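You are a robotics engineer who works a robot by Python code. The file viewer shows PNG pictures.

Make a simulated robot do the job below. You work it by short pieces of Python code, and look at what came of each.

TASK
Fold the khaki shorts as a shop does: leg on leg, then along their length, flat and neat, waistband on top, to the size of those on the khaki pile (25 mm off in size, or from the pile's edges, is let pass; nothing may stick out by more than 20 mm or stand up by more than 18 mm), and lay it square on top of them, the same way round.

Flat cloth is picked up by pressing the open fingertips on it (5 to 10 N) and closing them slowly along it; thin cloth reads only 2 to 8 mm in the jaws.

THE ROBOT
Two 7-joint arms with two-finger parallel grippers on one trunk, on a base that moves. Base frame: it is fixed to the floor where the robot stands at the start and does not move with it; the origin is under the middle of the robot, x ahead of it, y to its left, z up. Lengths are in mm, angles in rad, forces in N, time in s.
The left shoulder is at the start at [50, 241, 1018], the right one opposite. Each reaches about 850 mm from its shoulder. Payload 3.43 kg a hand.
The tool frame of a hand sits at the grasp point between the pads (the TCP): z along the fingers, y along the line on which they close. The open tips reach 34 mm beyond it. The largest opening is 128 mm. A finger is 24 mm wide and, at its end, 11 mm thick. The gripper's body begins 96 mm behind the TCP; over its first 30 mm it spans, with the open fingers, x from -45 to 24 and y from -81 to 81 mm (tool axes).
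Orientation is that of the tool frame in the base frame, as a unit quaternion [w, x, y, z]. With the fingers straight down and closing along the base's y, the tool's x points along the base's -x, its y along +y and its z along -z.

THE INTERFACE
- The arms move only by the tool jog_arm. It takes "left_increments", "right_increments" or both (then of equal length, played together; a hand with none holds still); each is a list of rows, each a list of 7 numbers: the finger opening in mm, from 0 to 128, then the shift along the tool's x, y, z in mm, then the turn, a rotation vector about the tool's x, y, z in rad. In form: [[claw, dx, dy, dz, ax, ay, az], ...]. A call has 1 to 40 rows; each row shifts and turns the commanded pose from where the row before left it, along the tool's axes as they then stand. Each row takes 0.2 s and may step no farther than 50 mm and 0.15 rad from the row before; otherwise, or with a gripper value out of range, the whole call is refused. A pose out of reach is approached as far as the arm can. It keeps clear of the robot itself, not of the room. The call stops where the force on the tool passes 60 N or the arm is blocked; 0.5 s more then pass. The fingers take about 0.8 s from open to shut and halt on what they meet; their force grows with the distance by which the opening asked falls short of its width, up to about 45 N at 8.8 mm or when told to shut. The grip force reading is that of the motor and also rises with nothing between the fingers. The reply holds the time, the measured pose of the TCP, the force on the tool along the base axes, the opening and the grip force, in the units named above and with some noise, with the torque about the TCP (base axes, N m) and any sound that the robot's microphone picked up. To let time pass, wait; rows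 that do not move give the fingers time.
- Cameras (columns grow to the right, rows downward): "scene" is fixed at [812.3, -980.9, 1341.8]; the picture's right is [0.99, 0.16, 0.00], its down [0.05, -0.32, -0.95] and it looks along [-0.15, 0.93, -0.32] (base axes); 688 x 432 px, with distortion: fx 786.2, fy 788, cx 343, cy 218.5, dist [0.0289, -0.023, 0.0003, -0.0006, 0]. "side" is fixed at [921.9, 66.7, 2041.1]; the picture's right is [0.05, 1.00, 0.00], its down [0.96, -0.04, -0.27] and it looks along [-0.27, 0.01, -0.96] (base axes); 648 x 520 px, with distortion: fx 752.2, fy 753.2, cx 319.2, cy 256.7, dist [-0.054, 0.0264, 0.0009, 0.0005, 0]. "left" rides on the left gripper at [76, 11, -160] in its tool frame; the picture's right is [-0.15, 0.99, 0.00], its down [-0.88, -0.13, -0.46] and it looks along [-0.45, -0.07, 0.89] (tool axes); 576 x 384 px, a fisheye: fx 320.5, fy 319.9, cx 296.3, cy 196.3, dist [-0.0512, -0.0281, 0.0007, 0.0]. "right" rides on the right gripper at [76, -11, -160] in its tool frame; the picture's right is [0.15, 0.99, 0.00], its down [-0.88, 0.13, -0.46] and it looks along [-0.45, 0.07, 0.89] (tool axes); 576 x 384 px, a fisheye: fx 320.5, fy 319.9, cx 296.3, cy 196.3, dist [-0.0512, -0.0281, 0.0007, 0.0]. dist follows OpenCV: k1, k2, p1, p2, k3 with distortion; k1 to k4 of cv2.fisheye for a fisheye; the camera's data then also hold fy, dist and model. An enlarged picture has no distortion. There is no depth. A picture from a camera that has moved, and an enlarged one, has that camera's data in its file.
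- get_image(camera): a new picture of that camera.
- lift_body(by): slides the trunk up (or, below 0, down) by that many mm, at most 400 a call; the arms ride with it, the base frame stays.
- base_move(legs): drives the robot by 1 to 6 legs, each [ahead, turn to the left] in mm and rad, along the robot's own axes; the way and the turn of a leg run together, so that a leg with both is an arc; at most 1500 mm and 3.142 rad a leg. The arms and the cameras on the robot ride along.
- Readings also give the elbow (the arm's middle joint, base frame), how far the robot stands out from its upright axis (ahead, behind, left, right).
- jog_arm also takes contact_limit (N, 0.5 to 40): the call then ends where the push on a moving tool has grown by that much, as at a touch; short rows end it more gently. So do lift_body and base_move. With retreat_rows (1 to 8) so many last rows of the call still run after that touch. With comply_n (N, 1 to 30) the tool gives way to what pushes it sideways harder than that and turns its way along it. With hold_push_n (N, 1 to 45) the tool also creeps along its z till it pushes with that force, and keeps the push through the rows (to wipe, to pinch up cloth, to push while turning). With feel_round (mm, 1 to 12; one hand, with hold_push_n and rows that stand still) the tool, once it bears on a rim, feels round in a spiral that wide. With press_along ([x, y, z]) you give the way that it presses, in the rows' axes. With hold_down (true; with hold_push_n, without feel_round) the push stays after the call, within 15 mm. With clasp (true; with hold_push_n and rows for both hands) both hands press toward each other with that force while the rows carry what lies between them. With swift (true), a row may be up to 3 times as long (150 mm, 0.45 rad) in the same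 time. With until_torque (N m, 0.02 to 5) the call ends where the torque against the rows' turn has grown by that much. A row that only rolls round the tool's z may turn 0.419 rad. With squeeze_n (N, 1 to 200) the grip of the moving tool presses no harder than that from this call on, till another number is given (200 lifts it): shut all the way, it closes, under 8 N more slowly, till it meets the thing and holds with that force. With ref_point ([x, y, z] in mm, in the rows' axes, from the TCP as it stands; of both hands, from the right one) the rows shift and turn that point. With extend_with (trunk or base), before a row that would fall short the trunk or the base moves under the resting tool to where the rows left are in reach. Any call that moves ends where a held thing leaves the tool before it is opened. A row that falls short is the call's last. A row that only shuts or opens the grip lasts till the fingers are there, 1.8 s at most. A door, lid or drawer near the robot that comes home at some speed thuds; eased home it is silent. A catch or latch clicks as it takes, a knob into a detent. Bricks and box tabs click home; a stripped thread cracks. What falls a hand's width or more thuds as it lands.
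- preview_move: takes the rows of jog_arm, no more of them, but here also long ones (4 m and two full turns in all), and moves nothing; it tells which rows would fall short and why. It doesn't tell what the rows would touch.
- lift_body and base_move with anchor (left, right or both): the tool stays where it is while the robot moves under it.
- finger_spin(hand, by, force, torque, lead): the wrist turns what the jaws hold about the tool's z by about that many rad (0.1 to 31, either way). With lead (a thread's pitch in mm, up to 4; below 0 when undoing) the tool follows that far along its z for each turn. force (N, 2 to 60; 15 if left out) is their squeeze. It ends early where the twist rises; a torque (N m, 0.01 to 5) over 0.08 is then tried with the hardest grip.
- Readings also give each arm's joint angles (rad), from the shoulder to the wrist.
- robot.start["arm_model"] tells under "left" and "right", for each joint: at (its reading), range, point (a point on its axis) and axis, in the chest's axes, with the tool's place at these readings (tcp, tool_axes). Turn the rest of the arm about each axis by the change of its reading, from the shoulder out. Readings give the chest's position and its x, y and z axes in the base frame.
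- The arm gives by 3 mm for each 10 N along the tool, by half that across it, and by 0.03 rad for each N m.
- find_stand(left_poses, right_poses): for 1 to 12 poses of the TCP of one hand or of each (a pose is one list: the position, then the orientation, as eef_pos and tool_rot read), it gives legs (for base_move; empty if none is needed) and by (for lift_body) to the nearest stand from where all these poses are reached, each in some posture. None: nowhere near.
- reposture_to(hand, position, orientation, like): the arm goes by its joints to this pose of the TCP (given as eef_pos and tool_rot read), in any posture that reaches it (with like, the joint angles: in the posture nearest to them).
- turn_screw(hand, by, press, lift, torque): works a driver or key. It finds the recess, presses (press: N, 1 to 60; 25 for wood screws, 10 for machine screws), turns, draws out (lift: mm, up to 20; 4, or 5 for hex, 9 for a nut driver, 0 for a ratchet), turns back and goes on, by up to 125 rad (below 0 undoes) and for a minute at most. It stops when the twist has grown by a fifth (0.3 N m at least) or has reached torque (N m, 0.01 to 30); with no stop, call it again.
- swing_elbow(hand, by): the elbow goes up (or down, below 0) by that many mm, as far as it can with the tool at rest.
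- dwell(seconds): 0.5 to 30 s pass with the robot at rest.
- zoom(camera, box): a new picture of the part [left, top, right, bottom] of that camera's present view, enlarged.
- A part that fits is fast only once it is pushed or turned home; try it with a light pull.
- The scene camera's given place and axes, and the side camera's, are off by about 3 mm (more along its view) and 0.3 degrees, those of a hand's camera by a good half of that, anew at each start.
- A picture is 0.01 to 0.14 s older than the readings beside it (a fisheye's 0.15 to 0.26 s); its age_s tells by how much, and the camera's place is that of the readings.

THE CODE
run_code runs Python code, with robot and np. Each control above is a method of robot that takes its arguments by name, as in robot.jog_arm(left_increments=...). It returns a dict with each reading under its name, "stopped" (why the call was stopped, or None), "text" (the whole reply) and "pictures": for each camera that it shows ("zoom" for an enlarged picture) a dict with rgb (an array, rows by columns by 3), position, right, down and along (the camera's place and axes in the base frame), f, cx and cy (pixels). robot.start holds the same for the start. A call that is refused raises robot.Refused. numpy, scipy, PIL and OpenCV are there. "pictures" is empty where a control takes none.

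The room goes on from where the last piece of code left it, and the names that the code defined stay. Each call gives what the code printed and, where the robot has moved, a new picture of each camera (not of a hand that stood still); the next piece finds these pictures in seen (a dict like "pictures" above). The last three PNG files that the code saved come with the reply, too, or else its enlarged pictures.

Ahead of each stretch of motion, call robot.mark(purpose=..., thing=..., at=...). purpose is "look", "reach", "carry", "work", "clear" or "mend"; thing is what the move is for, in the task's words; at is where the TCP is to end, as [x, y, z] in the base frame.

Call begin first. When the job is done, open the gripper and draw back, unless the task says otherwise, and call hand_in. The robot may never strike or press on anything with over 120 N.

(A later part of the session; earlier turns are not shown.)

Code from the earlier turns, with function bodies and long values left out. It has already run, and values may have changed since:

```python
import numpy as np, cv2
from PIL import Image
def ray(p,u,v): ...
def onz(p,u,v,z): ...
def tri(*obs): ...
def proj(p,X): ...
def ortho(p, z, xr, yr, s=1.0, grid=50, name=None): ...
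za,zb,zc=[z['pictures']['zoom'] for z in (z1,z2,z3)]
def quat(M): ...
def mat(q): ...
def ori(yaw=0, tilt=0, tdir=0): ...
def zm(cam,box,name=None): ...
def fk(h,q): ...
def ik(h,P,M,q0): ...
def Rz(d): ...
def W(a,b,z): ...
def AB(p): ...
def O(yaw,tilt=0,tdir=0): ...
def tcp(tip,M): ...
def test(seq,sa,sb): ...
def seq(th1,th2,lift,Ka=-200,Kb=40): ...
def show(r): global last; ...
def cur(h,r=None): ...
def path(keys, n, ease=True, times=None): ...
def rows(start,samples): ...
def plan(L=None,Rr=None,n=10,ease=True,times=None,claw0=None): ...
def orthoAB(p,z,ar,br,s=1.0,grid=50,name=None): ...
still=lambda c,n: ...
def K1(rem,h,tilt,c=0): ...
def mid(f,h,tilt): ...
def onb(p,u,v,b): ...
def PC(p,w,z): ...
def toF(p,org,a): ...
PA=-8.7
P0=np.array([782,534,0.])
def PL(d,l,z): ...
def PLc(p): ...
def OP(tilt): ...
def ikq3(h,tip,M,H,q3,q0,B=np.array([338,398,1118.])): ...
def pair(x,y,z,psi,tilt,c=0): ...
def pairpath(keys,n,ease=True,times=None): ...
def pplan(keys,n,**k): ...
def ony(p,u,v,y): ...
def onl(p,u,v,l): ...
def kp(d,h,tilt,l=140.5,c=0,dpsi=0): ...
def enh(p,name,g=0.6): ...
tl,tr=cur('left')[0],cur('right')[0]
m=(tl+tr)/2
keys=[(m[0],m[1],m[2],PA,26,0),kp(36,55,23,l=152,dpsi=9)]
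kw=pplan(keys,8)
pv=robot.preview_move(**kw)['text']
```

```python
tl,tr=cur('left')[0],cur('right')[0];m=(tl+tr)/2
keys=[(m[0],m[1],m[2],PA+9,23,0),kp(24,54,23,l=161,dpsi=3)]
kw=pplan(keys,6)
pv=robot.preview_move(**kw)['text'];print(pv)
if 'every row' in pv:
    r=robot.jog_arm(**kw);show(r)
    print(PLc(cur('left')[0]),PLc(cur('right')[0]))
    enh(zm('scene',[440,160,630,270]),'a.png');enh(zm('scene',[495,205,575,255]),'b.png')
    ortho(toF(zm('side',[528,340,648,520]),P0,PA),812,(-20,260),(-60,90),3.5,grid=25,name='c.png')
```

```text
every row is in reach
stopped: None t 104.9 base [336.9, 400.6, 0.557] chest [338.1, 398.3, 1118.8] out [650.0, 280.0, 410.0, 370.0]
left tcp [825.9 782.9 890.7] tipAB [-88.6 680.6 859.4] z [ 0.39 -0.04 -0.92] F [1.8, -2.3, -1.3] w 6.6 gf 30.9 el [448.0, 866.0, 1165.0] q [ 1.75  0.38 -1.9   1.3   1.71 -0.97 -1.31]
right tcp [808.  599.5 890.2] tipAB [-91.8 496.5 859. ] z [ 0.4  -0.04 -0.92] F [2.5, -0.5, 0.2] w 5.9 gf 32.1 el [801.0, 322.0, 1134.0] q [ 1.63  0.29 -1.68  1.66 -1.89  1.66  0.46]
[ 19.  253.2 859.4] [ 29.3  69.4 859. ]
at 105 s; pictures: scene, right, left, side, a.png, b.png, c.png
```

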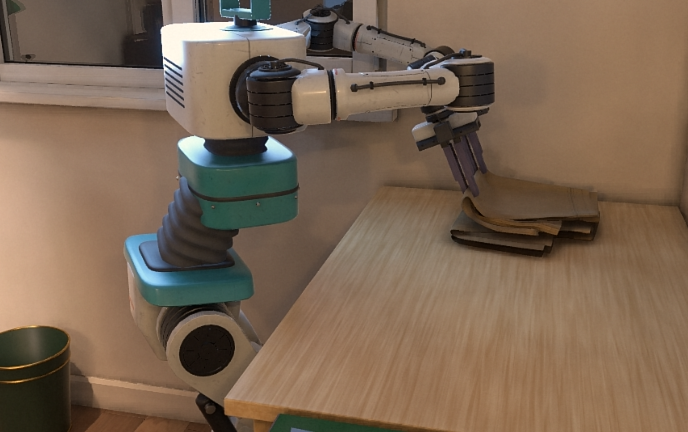

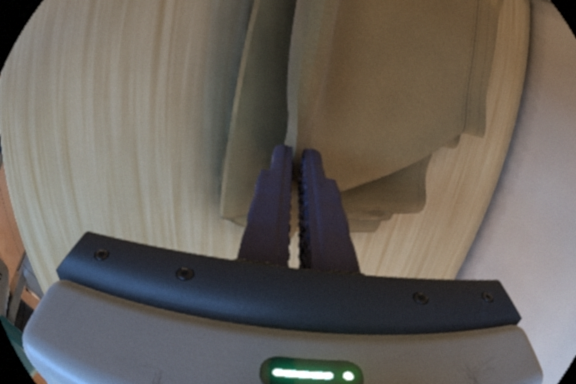

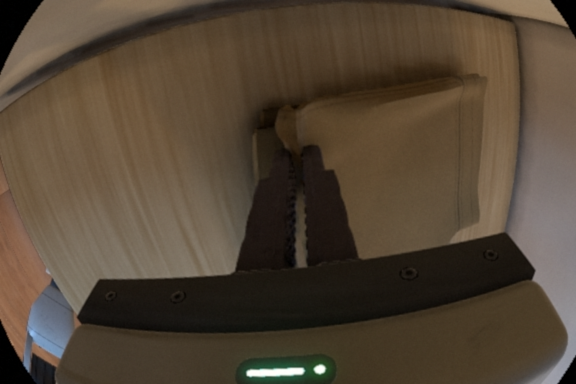

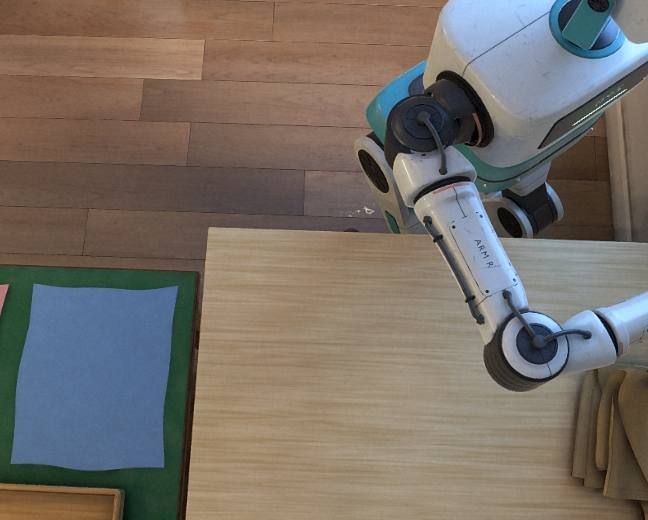

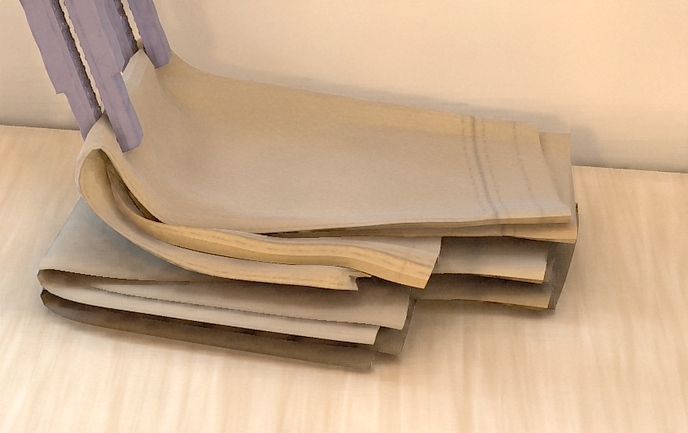

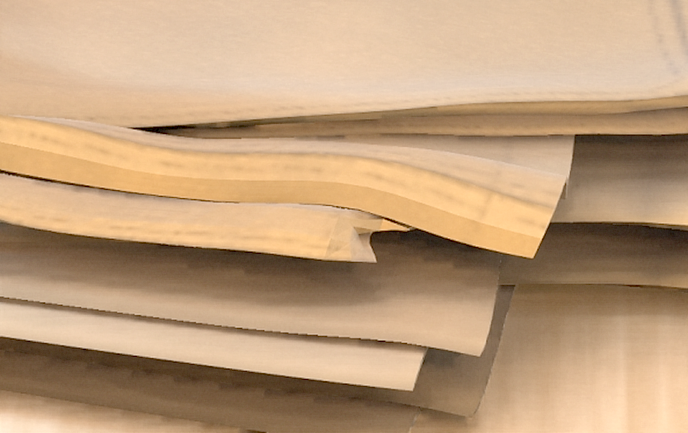

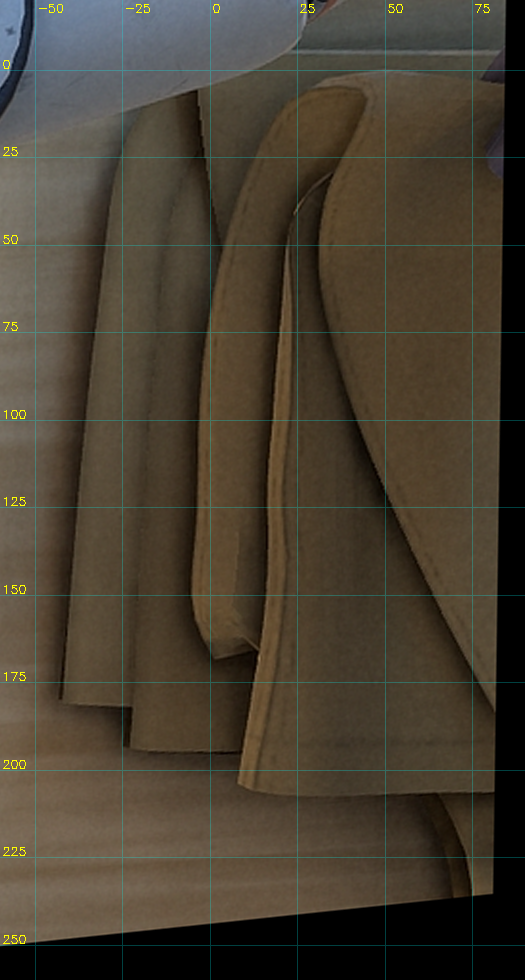

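```python
S11=dict(seen)
zl=zm('left',[220,50,510,290]);zr=zm('right',[200,0,510,250]);zs=zm('scene',[440,160,630,270])
ortho(toF(zl,P0,PA),818,(-30,350),(100,350),2.5,grid=25,name='a.png')
ortho(toF(zr,P0,PA),818,(-30,350),(-60,260),2.5,grid=25,name='b.png')
Image.fromarray(np.hstack([zl['rgb'],zr['rgb']])).save('c.png')
```

```text
at 105 s; pictures: a.png, b.png, c.png
```

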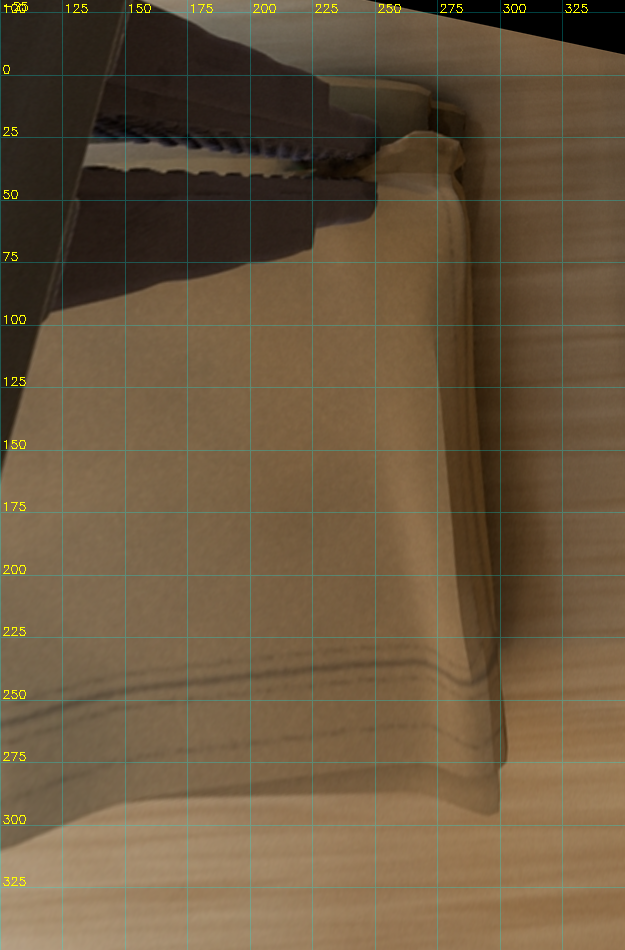

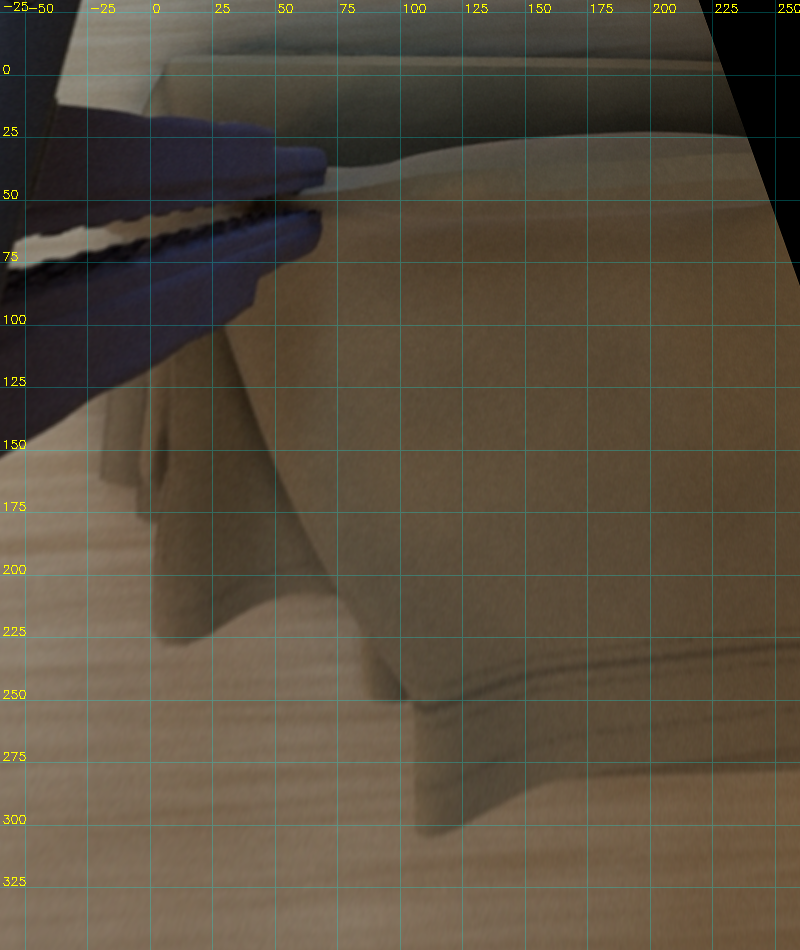

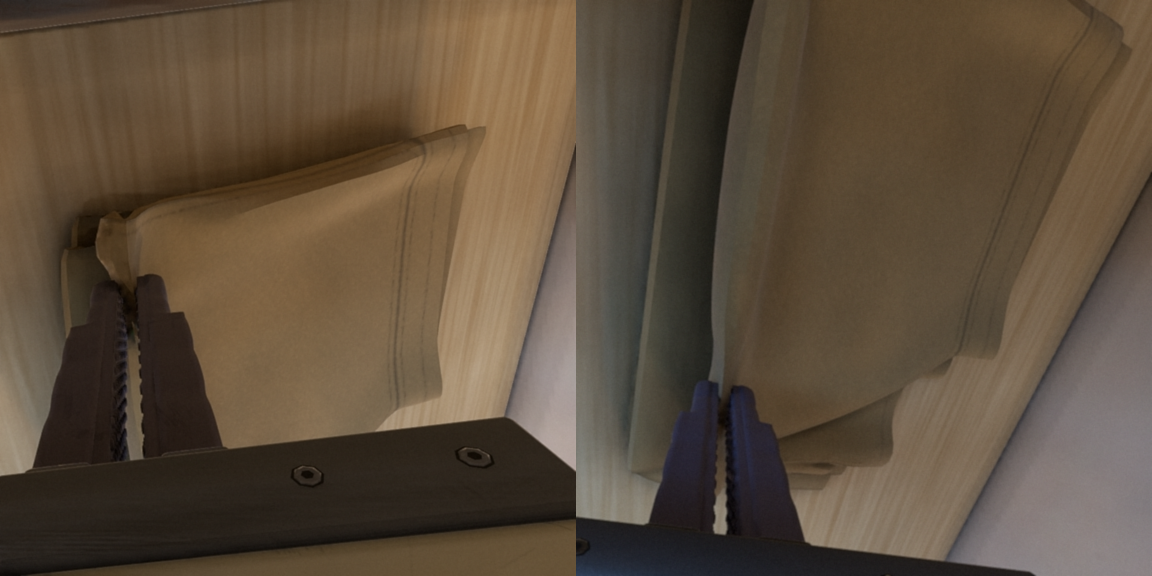

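```python
tl,tr=cur('left')[0],cur('right')[0];m=(tl+tr)/2
keys=[(m[0],m[1],m[2],PA+3,23,0),kp(16,38,25,l=148,dpsi=0.5),kp(12,19,27,l=143,dpsi=0)]
kw=pplan(keys,8)
pv=robot.preview_move(**kw)['text'];print(pv)
if 'every row' in pv:
    robot.mark(purpose='carry',thing='khaki shorts',at=list(tcp(*pair(*keys[-1])[0][:2])))
    r=robot.jog_arm(**kw);show(r)
    print(PLc(cur('left')[0]),PLc(cur('right')[0]))
    enh(zm('scene',[440,160,630,270]),'a.png')
    ortho(toF(zm('left',[220,30,530,290]),P0,PA),818,(-30,350),(100,350),2.5,grid=25,name='b.png')
    ortho(toF(zm('side',[528,340,648,520]),P0,PA),812,(-20,260),(-60,90),3.5,grid=25,name='c.png')
```

```text
every row is in reach
stopped: None t 106.8 base [336.9, 400.6, 0.557] chest [337.2, 398.1, 1118.9] out [630.0, 280.0, 430.0, 360.0]
left tcp [814.3 765.8 858.3] tipAB [-96.3 661.9 828.2] z [ 0.46 -0.07 -0.89] F [-0.8, -1.1, 7.7] w 6.6 gf 31.5 el [435.0, 878.0, 1152.0] q [ 1.71  0.44 -1.95  1.46  1.58 -0.81 -1.23]
right tcp [786.  586.3 856.7] tipAB [-110.8  480.9  826.4] z [ 0.45 -0.07 -0.89] F [3.1, 3.0, 3.9] w 5.9 gf 33.5 el [799.0, 330.0, 1118.0] q [ 1.58  0.26 -1.74  1.75 -1.98  1.68  0.64]
[ 12.6 234.1 828.2] [ 11.5  52.4 826.4]
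at 107 s; pictures: scene, right, left, side, a.png, b.png, c.png
```

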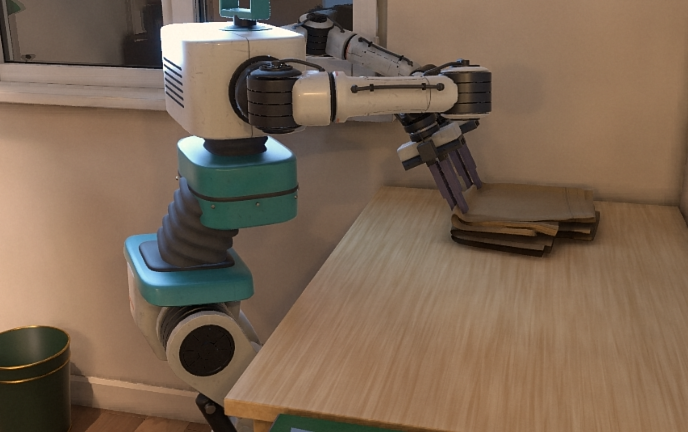

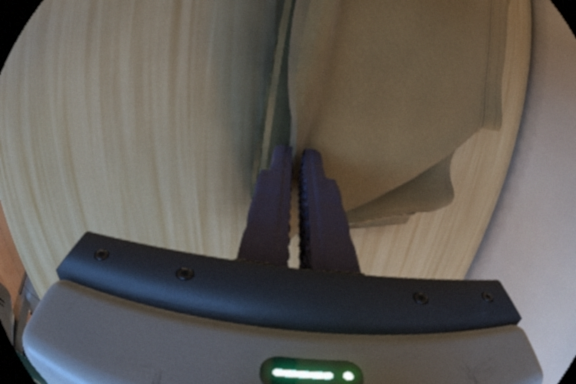

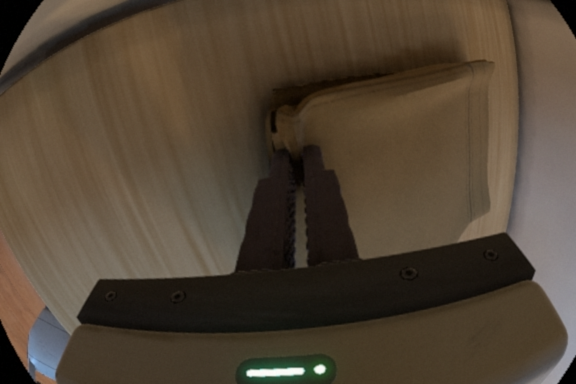

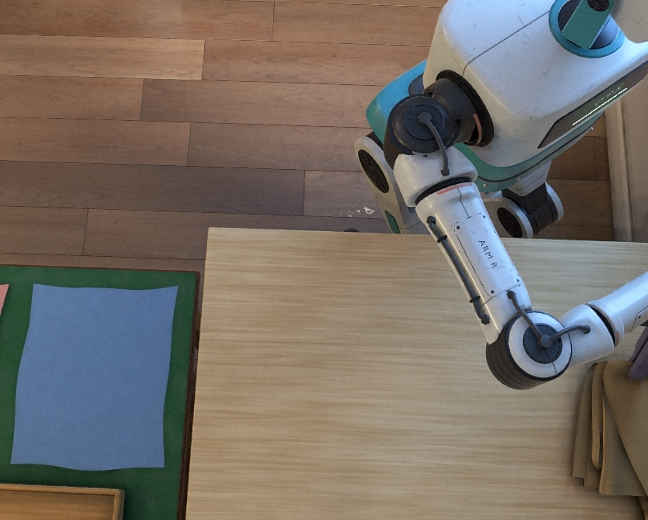

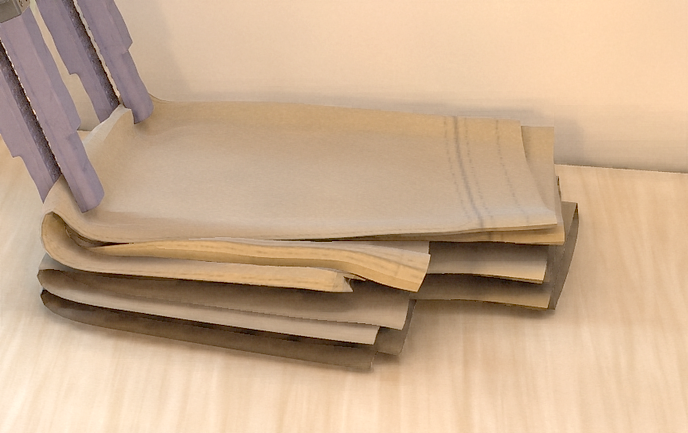

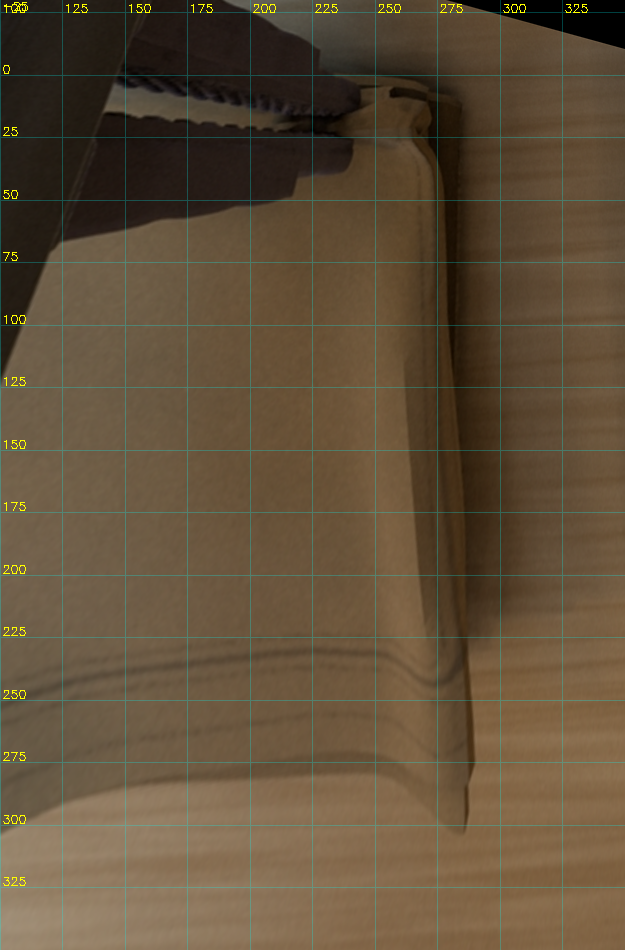

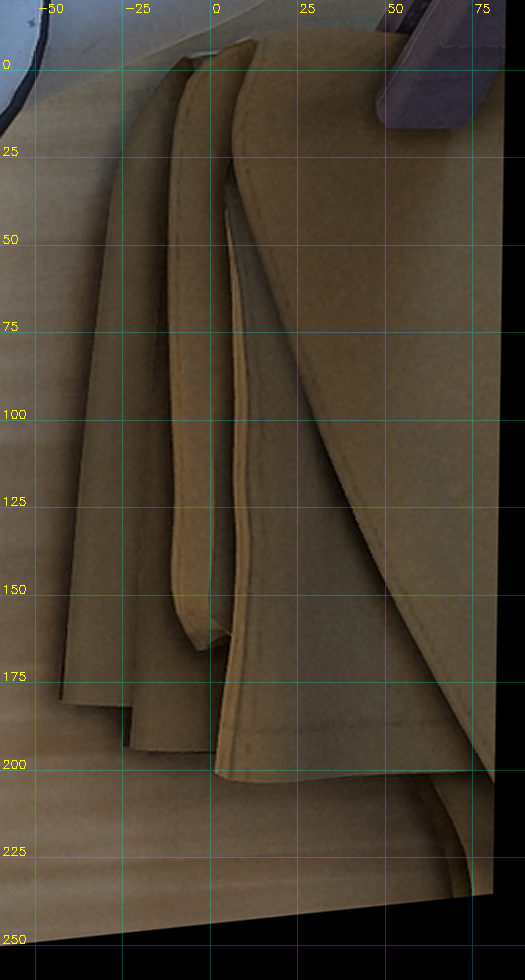

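```python
tl,tr=cur('left')[0],cur('right')[0];m=(tl+tr)/2
keys=[(m[0],m[1],m[2],PA,27,0),kp(12,27,27,l=141,dpsi=-.5),kp(11,27,27,l=133,dpsi=-2)]
kw=pplan(keys,6)
r=robot.jog_arm(**kw);show(r)
print(PLc(cur('left')[0]),PLc(cur('right')[0]))
enh(zm('scene',[440,160,630,270]),'a.png')
ortho(toF(zm('left',[220,30,530,290]),P0,PA),822,(-30,350),(100,350),2.5,grid=25,name='b.png')
ortho(toF(zm('side',[528,340,648,520]),P0,PA),812,(-20,260),(-60,90),3.5,grid=25,name='c.png')
```

```text
stopped: None t 108.3 base [336.9, 400.7, 0.557] chest [337.7, 398.5, 1118.7] out [620.0, 280.0, 420.0, 360.0]
left tcp [814.5 757.9 860. ] tipAB [-95.9 653.5 829.7] z [ 0.44 -0.09 -0.89] F [-1.1, -0.7, 4.9] w 6.6 gf 30.6 el [438.0, 876.0, 1152.0] q [ 1.71  0.43 -1.94  1.45  1.6  -0.83 -1.27]
right tcp [780.8 577.2 860.4] tipAB [-115.3  470.9  830.1] z [ 0.45 -0.08 -0.89] F [3.4, 6.1, 1.0] w 5.9 gf 32.7 el [800.0, 327.0, 1119.0] q [ 1.58  0.27 -1.74  1.78 -1.96  1.71  0.69]
[ 13.7 225.6 829.7] [  7.8  42.2 830.1]
at 108 s; pictures: scene, right, left, side, a.png, b.png, c.png
```

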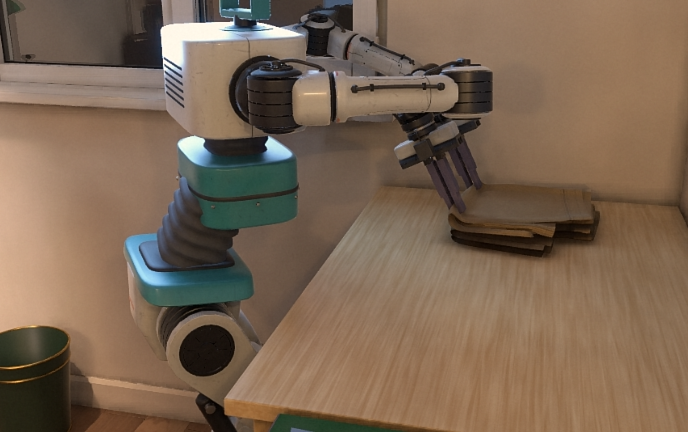

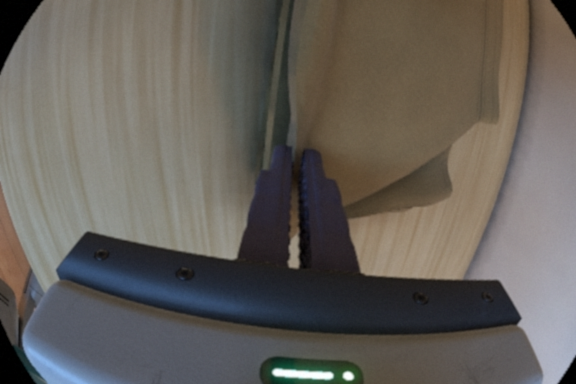

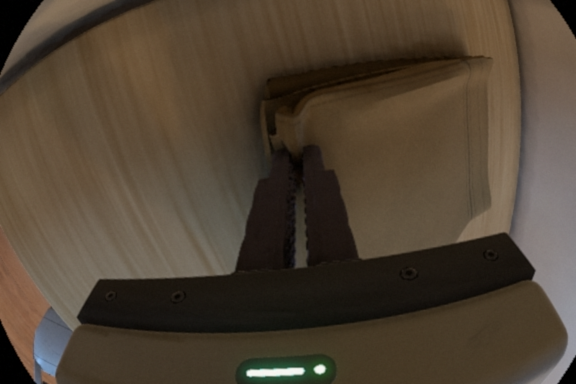

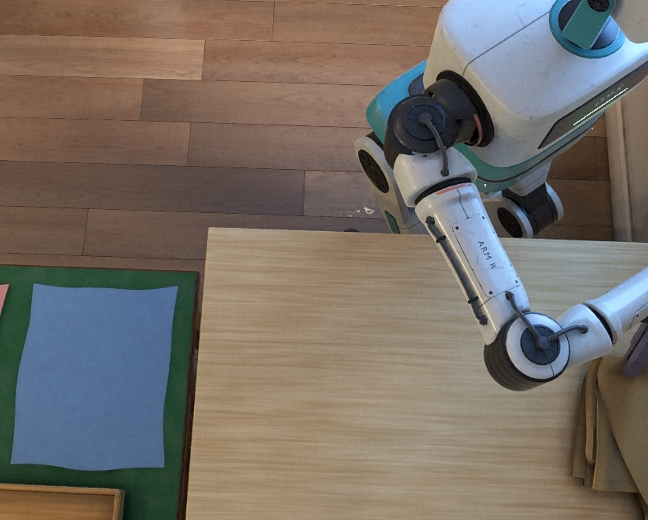

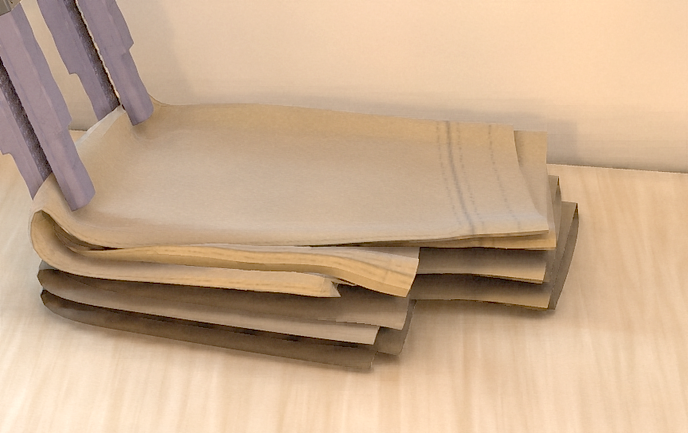

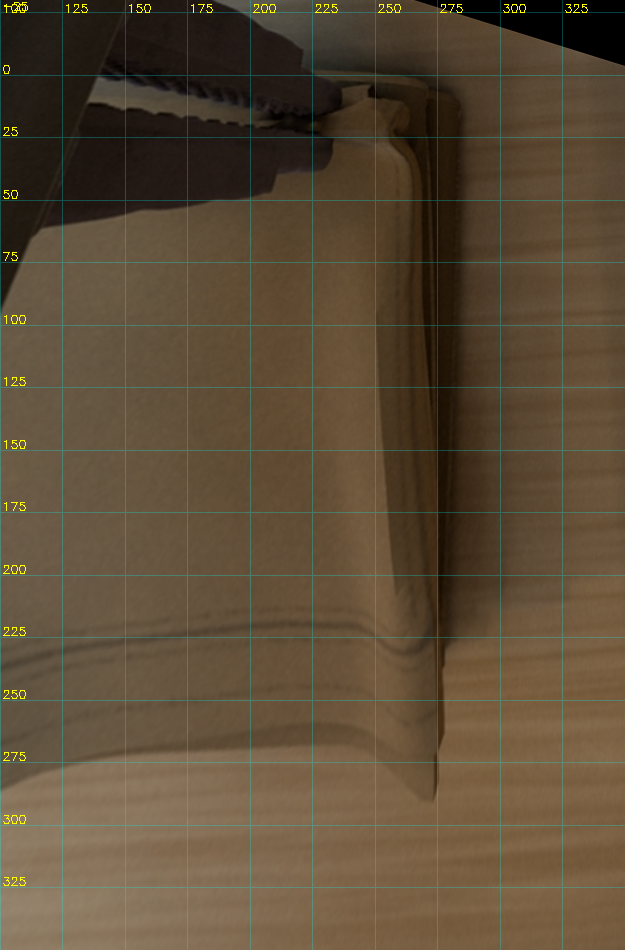

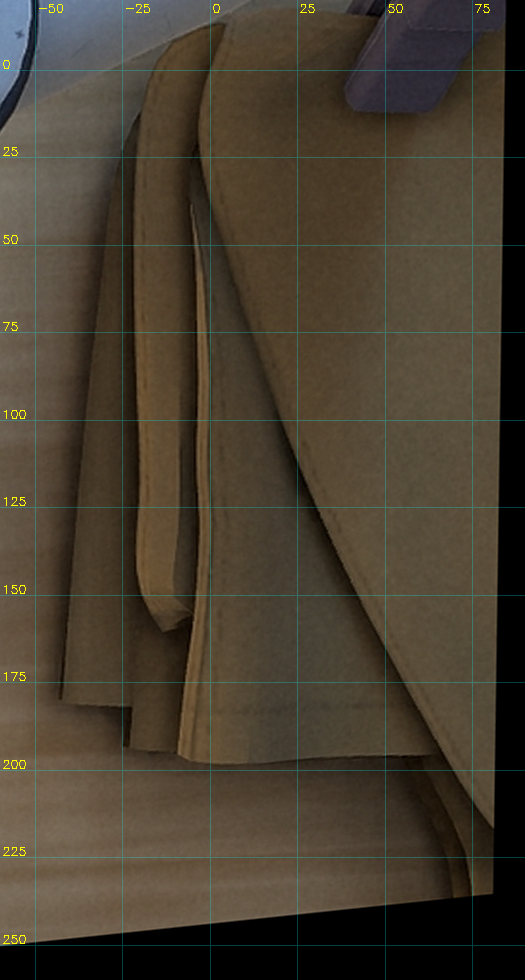

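```python
tl,tr=cur('left')[0],cur('right')[0];m=(tl+tr)/2
keys=[(m[0],m[1],m[2],PA-2,27,0),kp(13.5,28,27,l=134,dpsi=-.5,c=0),kp(12,34,27,l=134,dpsi=-.5,c=25),kp(-2,66,22,l=134,dpsi=0,c=34),kp(-2,190,20,l=128,c=100)]
a,b=pairpath(keys,15,ease=False,times=[0,2,5,8,15])
for S_ in (a,b):
    for i,c in enumerate([0,0,13,19,25,28,31,34,44,56,68,80,90,100,100]): S_[i]=(S_[i][0],S_[i][1],c)
kw=dict(left_increments=rows(cur('left'),a),right_increments=rows(cur('right'),b))
pv=robot.preview_move(**kw)['text'];print(pv)
if 'every row' in pv:
    robot.mark(purpose='clear',thing='khaki shorts',at=list(tcp(*pair(*keys[-1])[0][:2])))
    r=robot.jog_arm(**kw);show(r)
    enh(zm('scene',[440,160,630,270]),'a.png')
```

```text
every row is in reach
stopped: None t 111.8 base [336.9, 400.6, 0.557] chest [338.2, 398.4, 1119.1] out [640.0, 280.0, 400.0, 380.0]
left tcp [ 803.5  752.3 1024.7] tipAB [-110.6  648.   992.6] z [ 0.33 -0.05 -0.94] F [1.2, -1.7, 0.5] w 99.5 gf 0.0 el [439.0, 851.0, 1232.0] q [ 1.98  0.35 -1.8   1.31  1.88 -1.27 -1.36]
right tcp [ 775.   570.4 1026.6] tipAB [-124.5  464.   994.6] z [ 0.33 -0.06 -0.94] F [-0.5, 0.0, -0.6] w 99.8 gf 0.1 el [784.0, 297.0, 1240.0] q [ 1.99  0.33 -1.65  1.71 -1.47  1.75  0.48]
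at 112 s; pictures: scene, right, left, side, a.png
```

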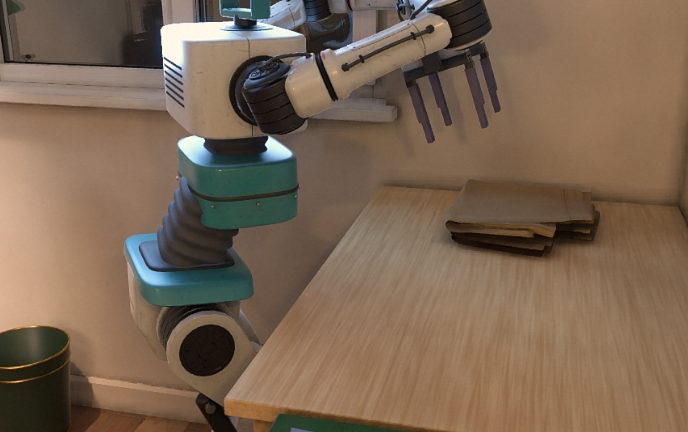

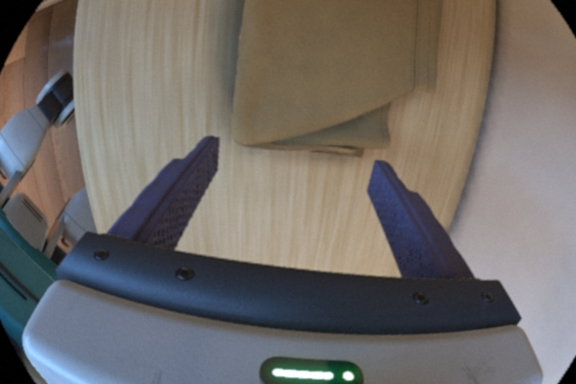

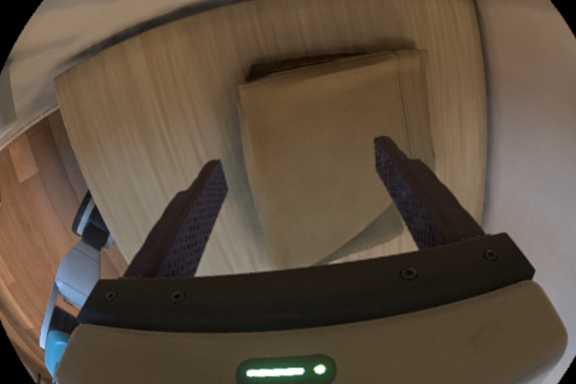

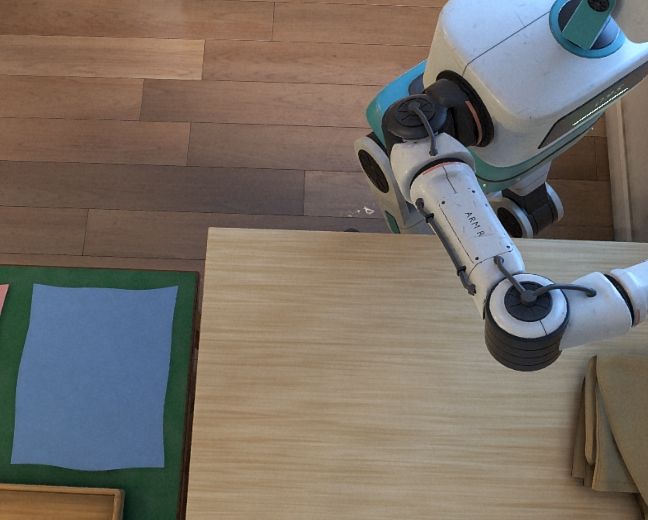

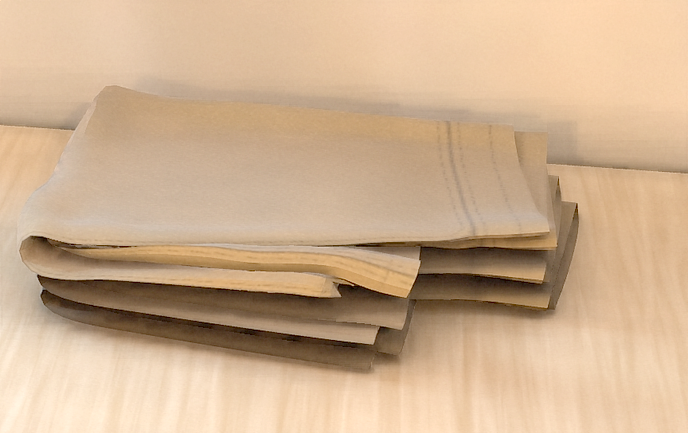

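```python
S12=dict(seen)
fl=zm('left',[215,25,465,285]);fr=zm('right',[205,0,465,190]);fs=zm('scene',[435,165,615,265]);fd=zm('side',[548,340,648,520])
enh(fl,'a.png',.8);enh(fr,'b.png',.8);enh(fs,'c.png',.7)
```

```text
at 112 s; pictures: a.png, b.png, c.png
```

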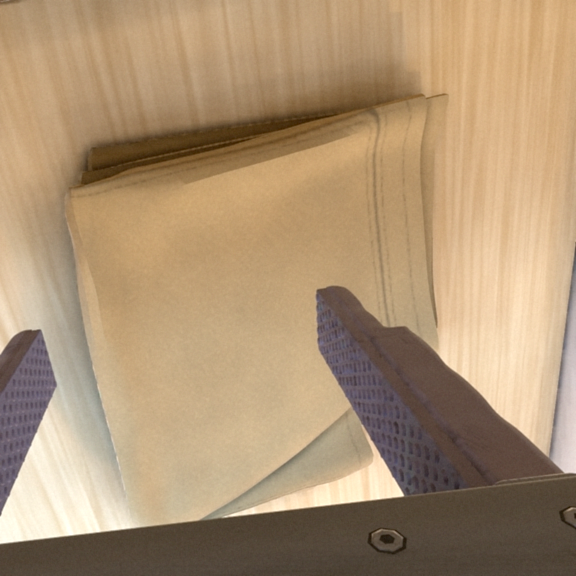

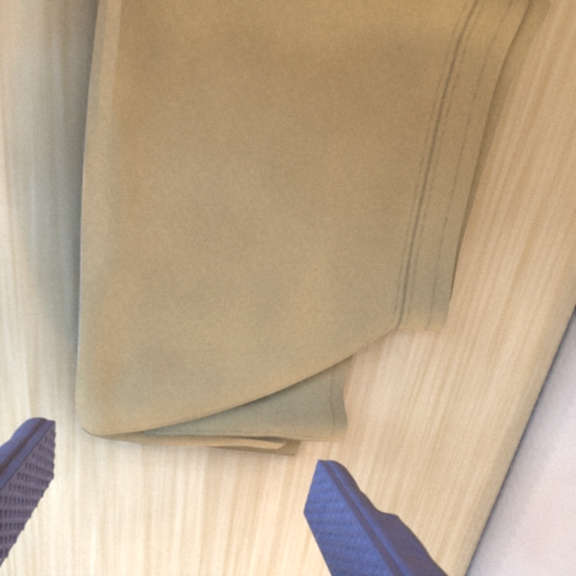

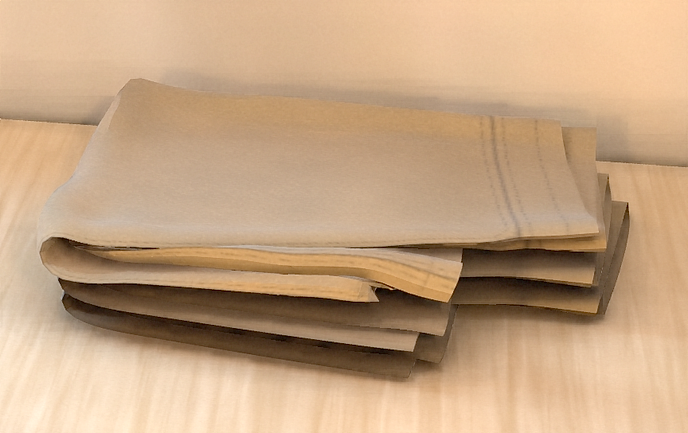

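```python
def withpile(p,z,dr,lr,s,name):
    im=ortho(toF(p,P0,PA),z,dr,lr,s,25)
    pts=np.array([[0,0],[6.7,274],[276,282],[272,85],[199,-15],[186,-33],[20,-18]])
    px=np.stack([(pts[:,1]-lr[0])*s,(pts[:,0]-dr[0])*s],1).astype(np.int32)
    im=np.clip(im.astype(float)*1.5,0,255).astype(np.uint8)
    cv2.polylines(im,[px],True,(255,0,0),1);Image.fromarray(im).save(name)
withpile(fl,824,(-40,320),(-50,310),2.4,'a.png')
withpile(fr,824,(-40,320),(-50,310),2.4,'b.png')
withpile(fd,820,(-40,260),(-60,90),3,'c.png')
```

```text
at 112 s; pictures: a.png, b.png, c.png
```

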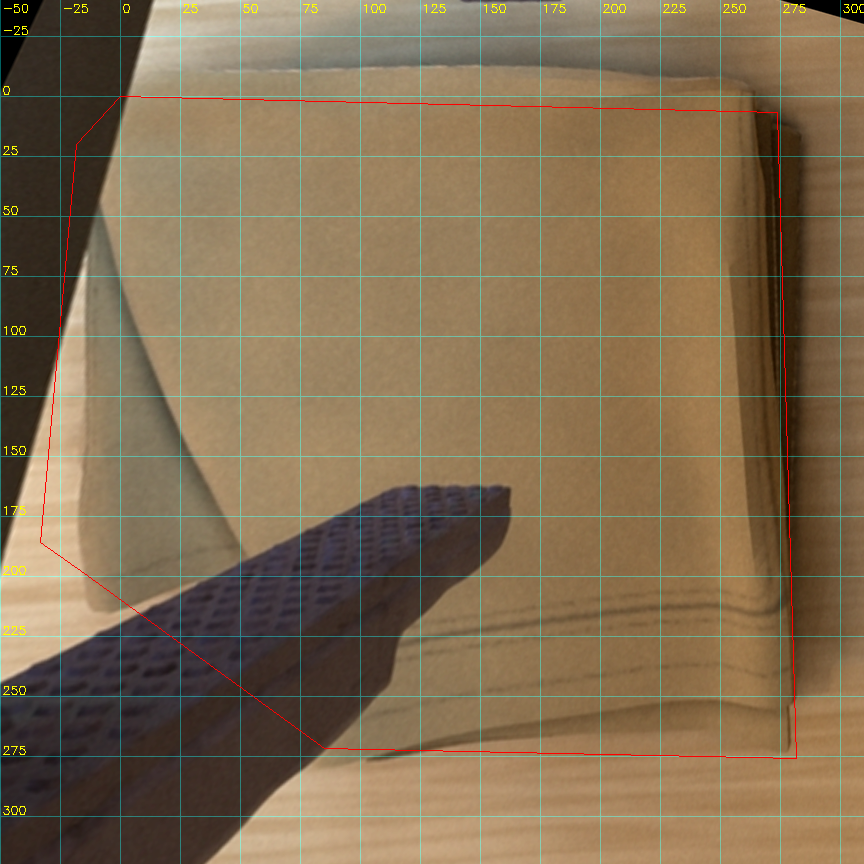

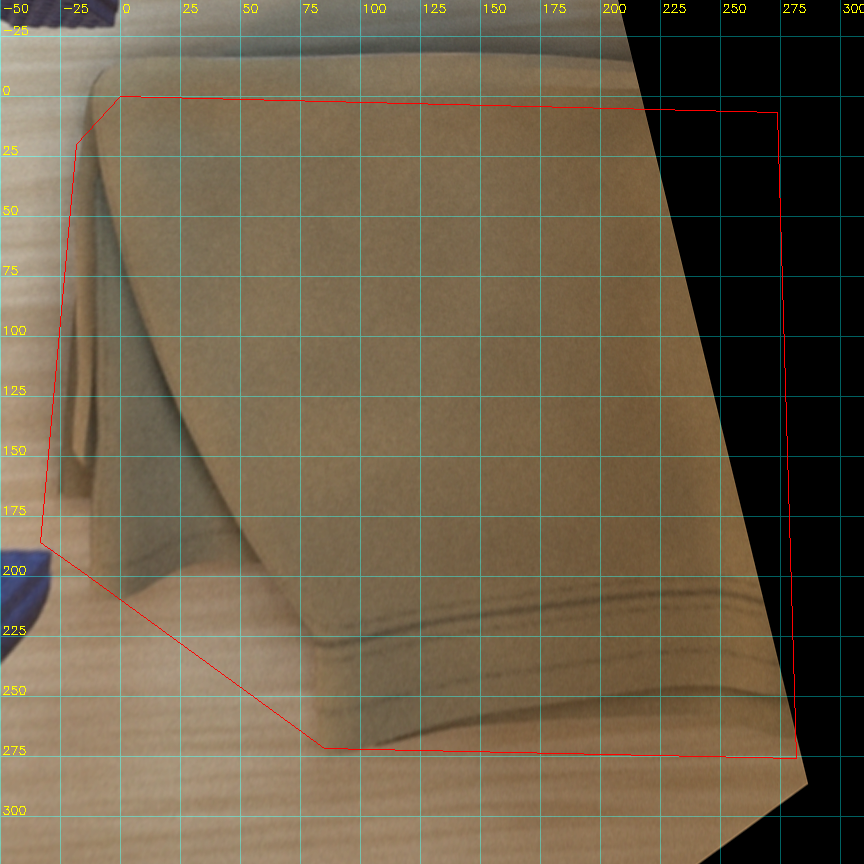

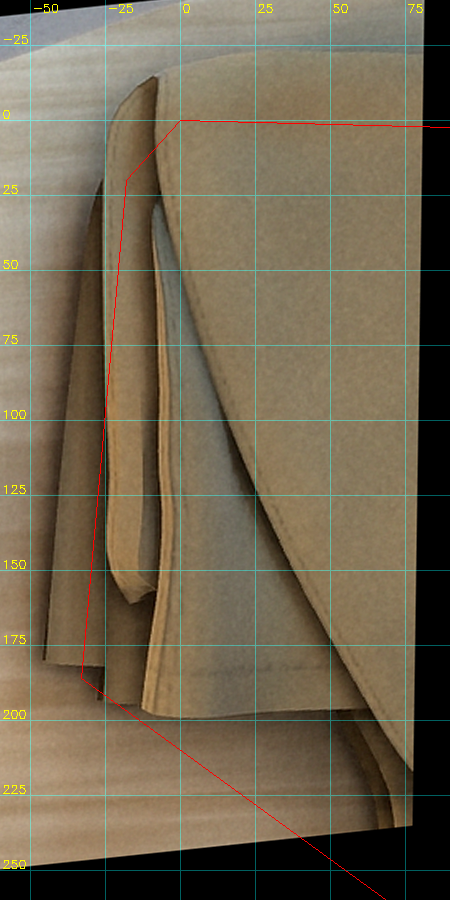

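```python
print('pile ref (left corner, right corner, waist l, waist r)',onl(za,190,102,272),onl(za,108,232,0),onl(za,599,145,282),onl(za,585,243,85))
for uv,l in (((133,79),260),((180,90),260),((240,97),262),((330,102),265),((400,112),268),((490,116),270),((560,120),272),((595,128),274)): print('left',uv,onl(fs,*uv,l))
for uv,l in (((50,238),-8),((48,205),25),((100,243),-5),((200,247),8),((330,248),35),((450,243),70),((520,236),82),((597,232),85),((300,257),-8),((460,262),-5),((50,275),-20),((200,288),-22)): print('right',uv,onl(fs,*uv,l))
def avg(cam,box,n=5):
    ps=[zm(cam,box) for _ in range(n)];q=dict(ps[0]);q['rgb']=np.mean([p['rgb'] for p in ps],0).astype(np.float32);return q
AL=avg('left',[225,35,445,255]);AR=avg('right',[225,0,450,160])
from scipy.ndimage import gaussian_filter as gf, uniform_filter as uf
def og(p,z,s=1.0):
    q=toF(p,P0,PA);im=ortho(q,z,(-30,300),(-40,300),s,0);g=im.mean(2);return g
zs_=np.arange(800,856,1.5);sc_=[]
for z in zs_:
    A=og(AL,z);B=og(AR,z);A=gf(A,.8)-gf(A,4);B=gf(B,.8)-gf(B,4)
    sc_.append(uf(A*B,25)/np.sqrt(uf(A*A,25)*uf(B*B,25)+1e-6))
sc_=np.array(sc_);Z=zs_[sc_.argmax(0)];Q=sc_.max(0)
print('l:',list(range(0,281,20)))
for d in range(0,281,20): print(d,' '.join('%4d'%Z[d+30,l+40] if Q[d+30,l+40]>.35 else '   .' for l in range(0,281,20)))
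```

```text
pile ref (left corner, right corner, waist l, waist r) [ 13.9 272.  810.5] [  8.2   0.  808.9] [278.9 282.  803. ] [274.8  85.  802.3]
left (133, 79) [  1.6 260.  843.2]
left (180, 90) [ 30.  260.  838.9]
left (240, 97) [ 65.5 262.  837.1]
left (330, 102) [118.  265.  837.9]
left (400, 112) [158.5 268.  834.6]
left (490, 116) [209.7 270.  836.2]
left (560, 120) [249.  272.  836.8]
left (595, 128) [268.8 274.  833.2]
right (50, 238) [  2.1  -8.  829.7]
right (48, 205) [ -5.5  25.  836.7]
right (100, 243) [ 27.9  -5.  828.7]
right (200, 247) [ 78.1   8.  827.5]
right (330, 248) [142.1  35.  824.8]
right (450, 243) [201.   70.  822.3]
right (520, 236) [235.9  82.  826. ]
right (597, 232) [274.2  85.  831.3]
right (300, 257) [130.8  -8.  833. ]
right (460, 262) [209.5  -5.  837.7]
right (50, 275) [  5.1 -20.  813.5]
right (200, 288) [ 83.  -22.  815.7]
l: [0, 20, 40, 60, 80, 100, 120, 140, 160, 180, 200, 220, 240, 260, 280]
0    .    .    .    .    .  833  822  822  824  830    .    .    .    .    .
20    .    .    .    .    .    .    .    .    .    .    .    .    .    .    .
40    .    .    .    .    .    .    .    .    .    .    .    .    .    .    .
60    .  834    .    .    .    .    .    .    .    .    .    .    .    .    .
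80    .  833    .    .    .    .    .    .  819    .    .    .    .    .    .
100    .  833  837    .    .    .    .    .    .    .    .    .    .    .    .
120  827  831  833    .    .    .    .    .    .    .    .    .    .    .    .
140  825  833  833  839    .    .    .    .    .    .    .    .    .    .    .
160  827  831  833  833    .    .    .    .    .    .    .    .    .    .    .
180  831  834  833  833    .    .    .    .    .    .    .    .  800    .    .
200  806    .    .    .    .    .    .    .    .  828  825  827  813    .    .
220    .    .    .    .    .    .    .    .  825  827  828  827    .    .    .
240  842  840    .    .    .    .    .    .    .    .    .    .    .    .    .
260    .    .    .    .    .    .    .    .    .    .    .    .    .    .    .
280    .    .    .    .    .    .    .    .  830    .  818  809    .    .    .
at 112 s; pictures: 148_zoom.png, 149_zoom.png, 150_zoom.png
```

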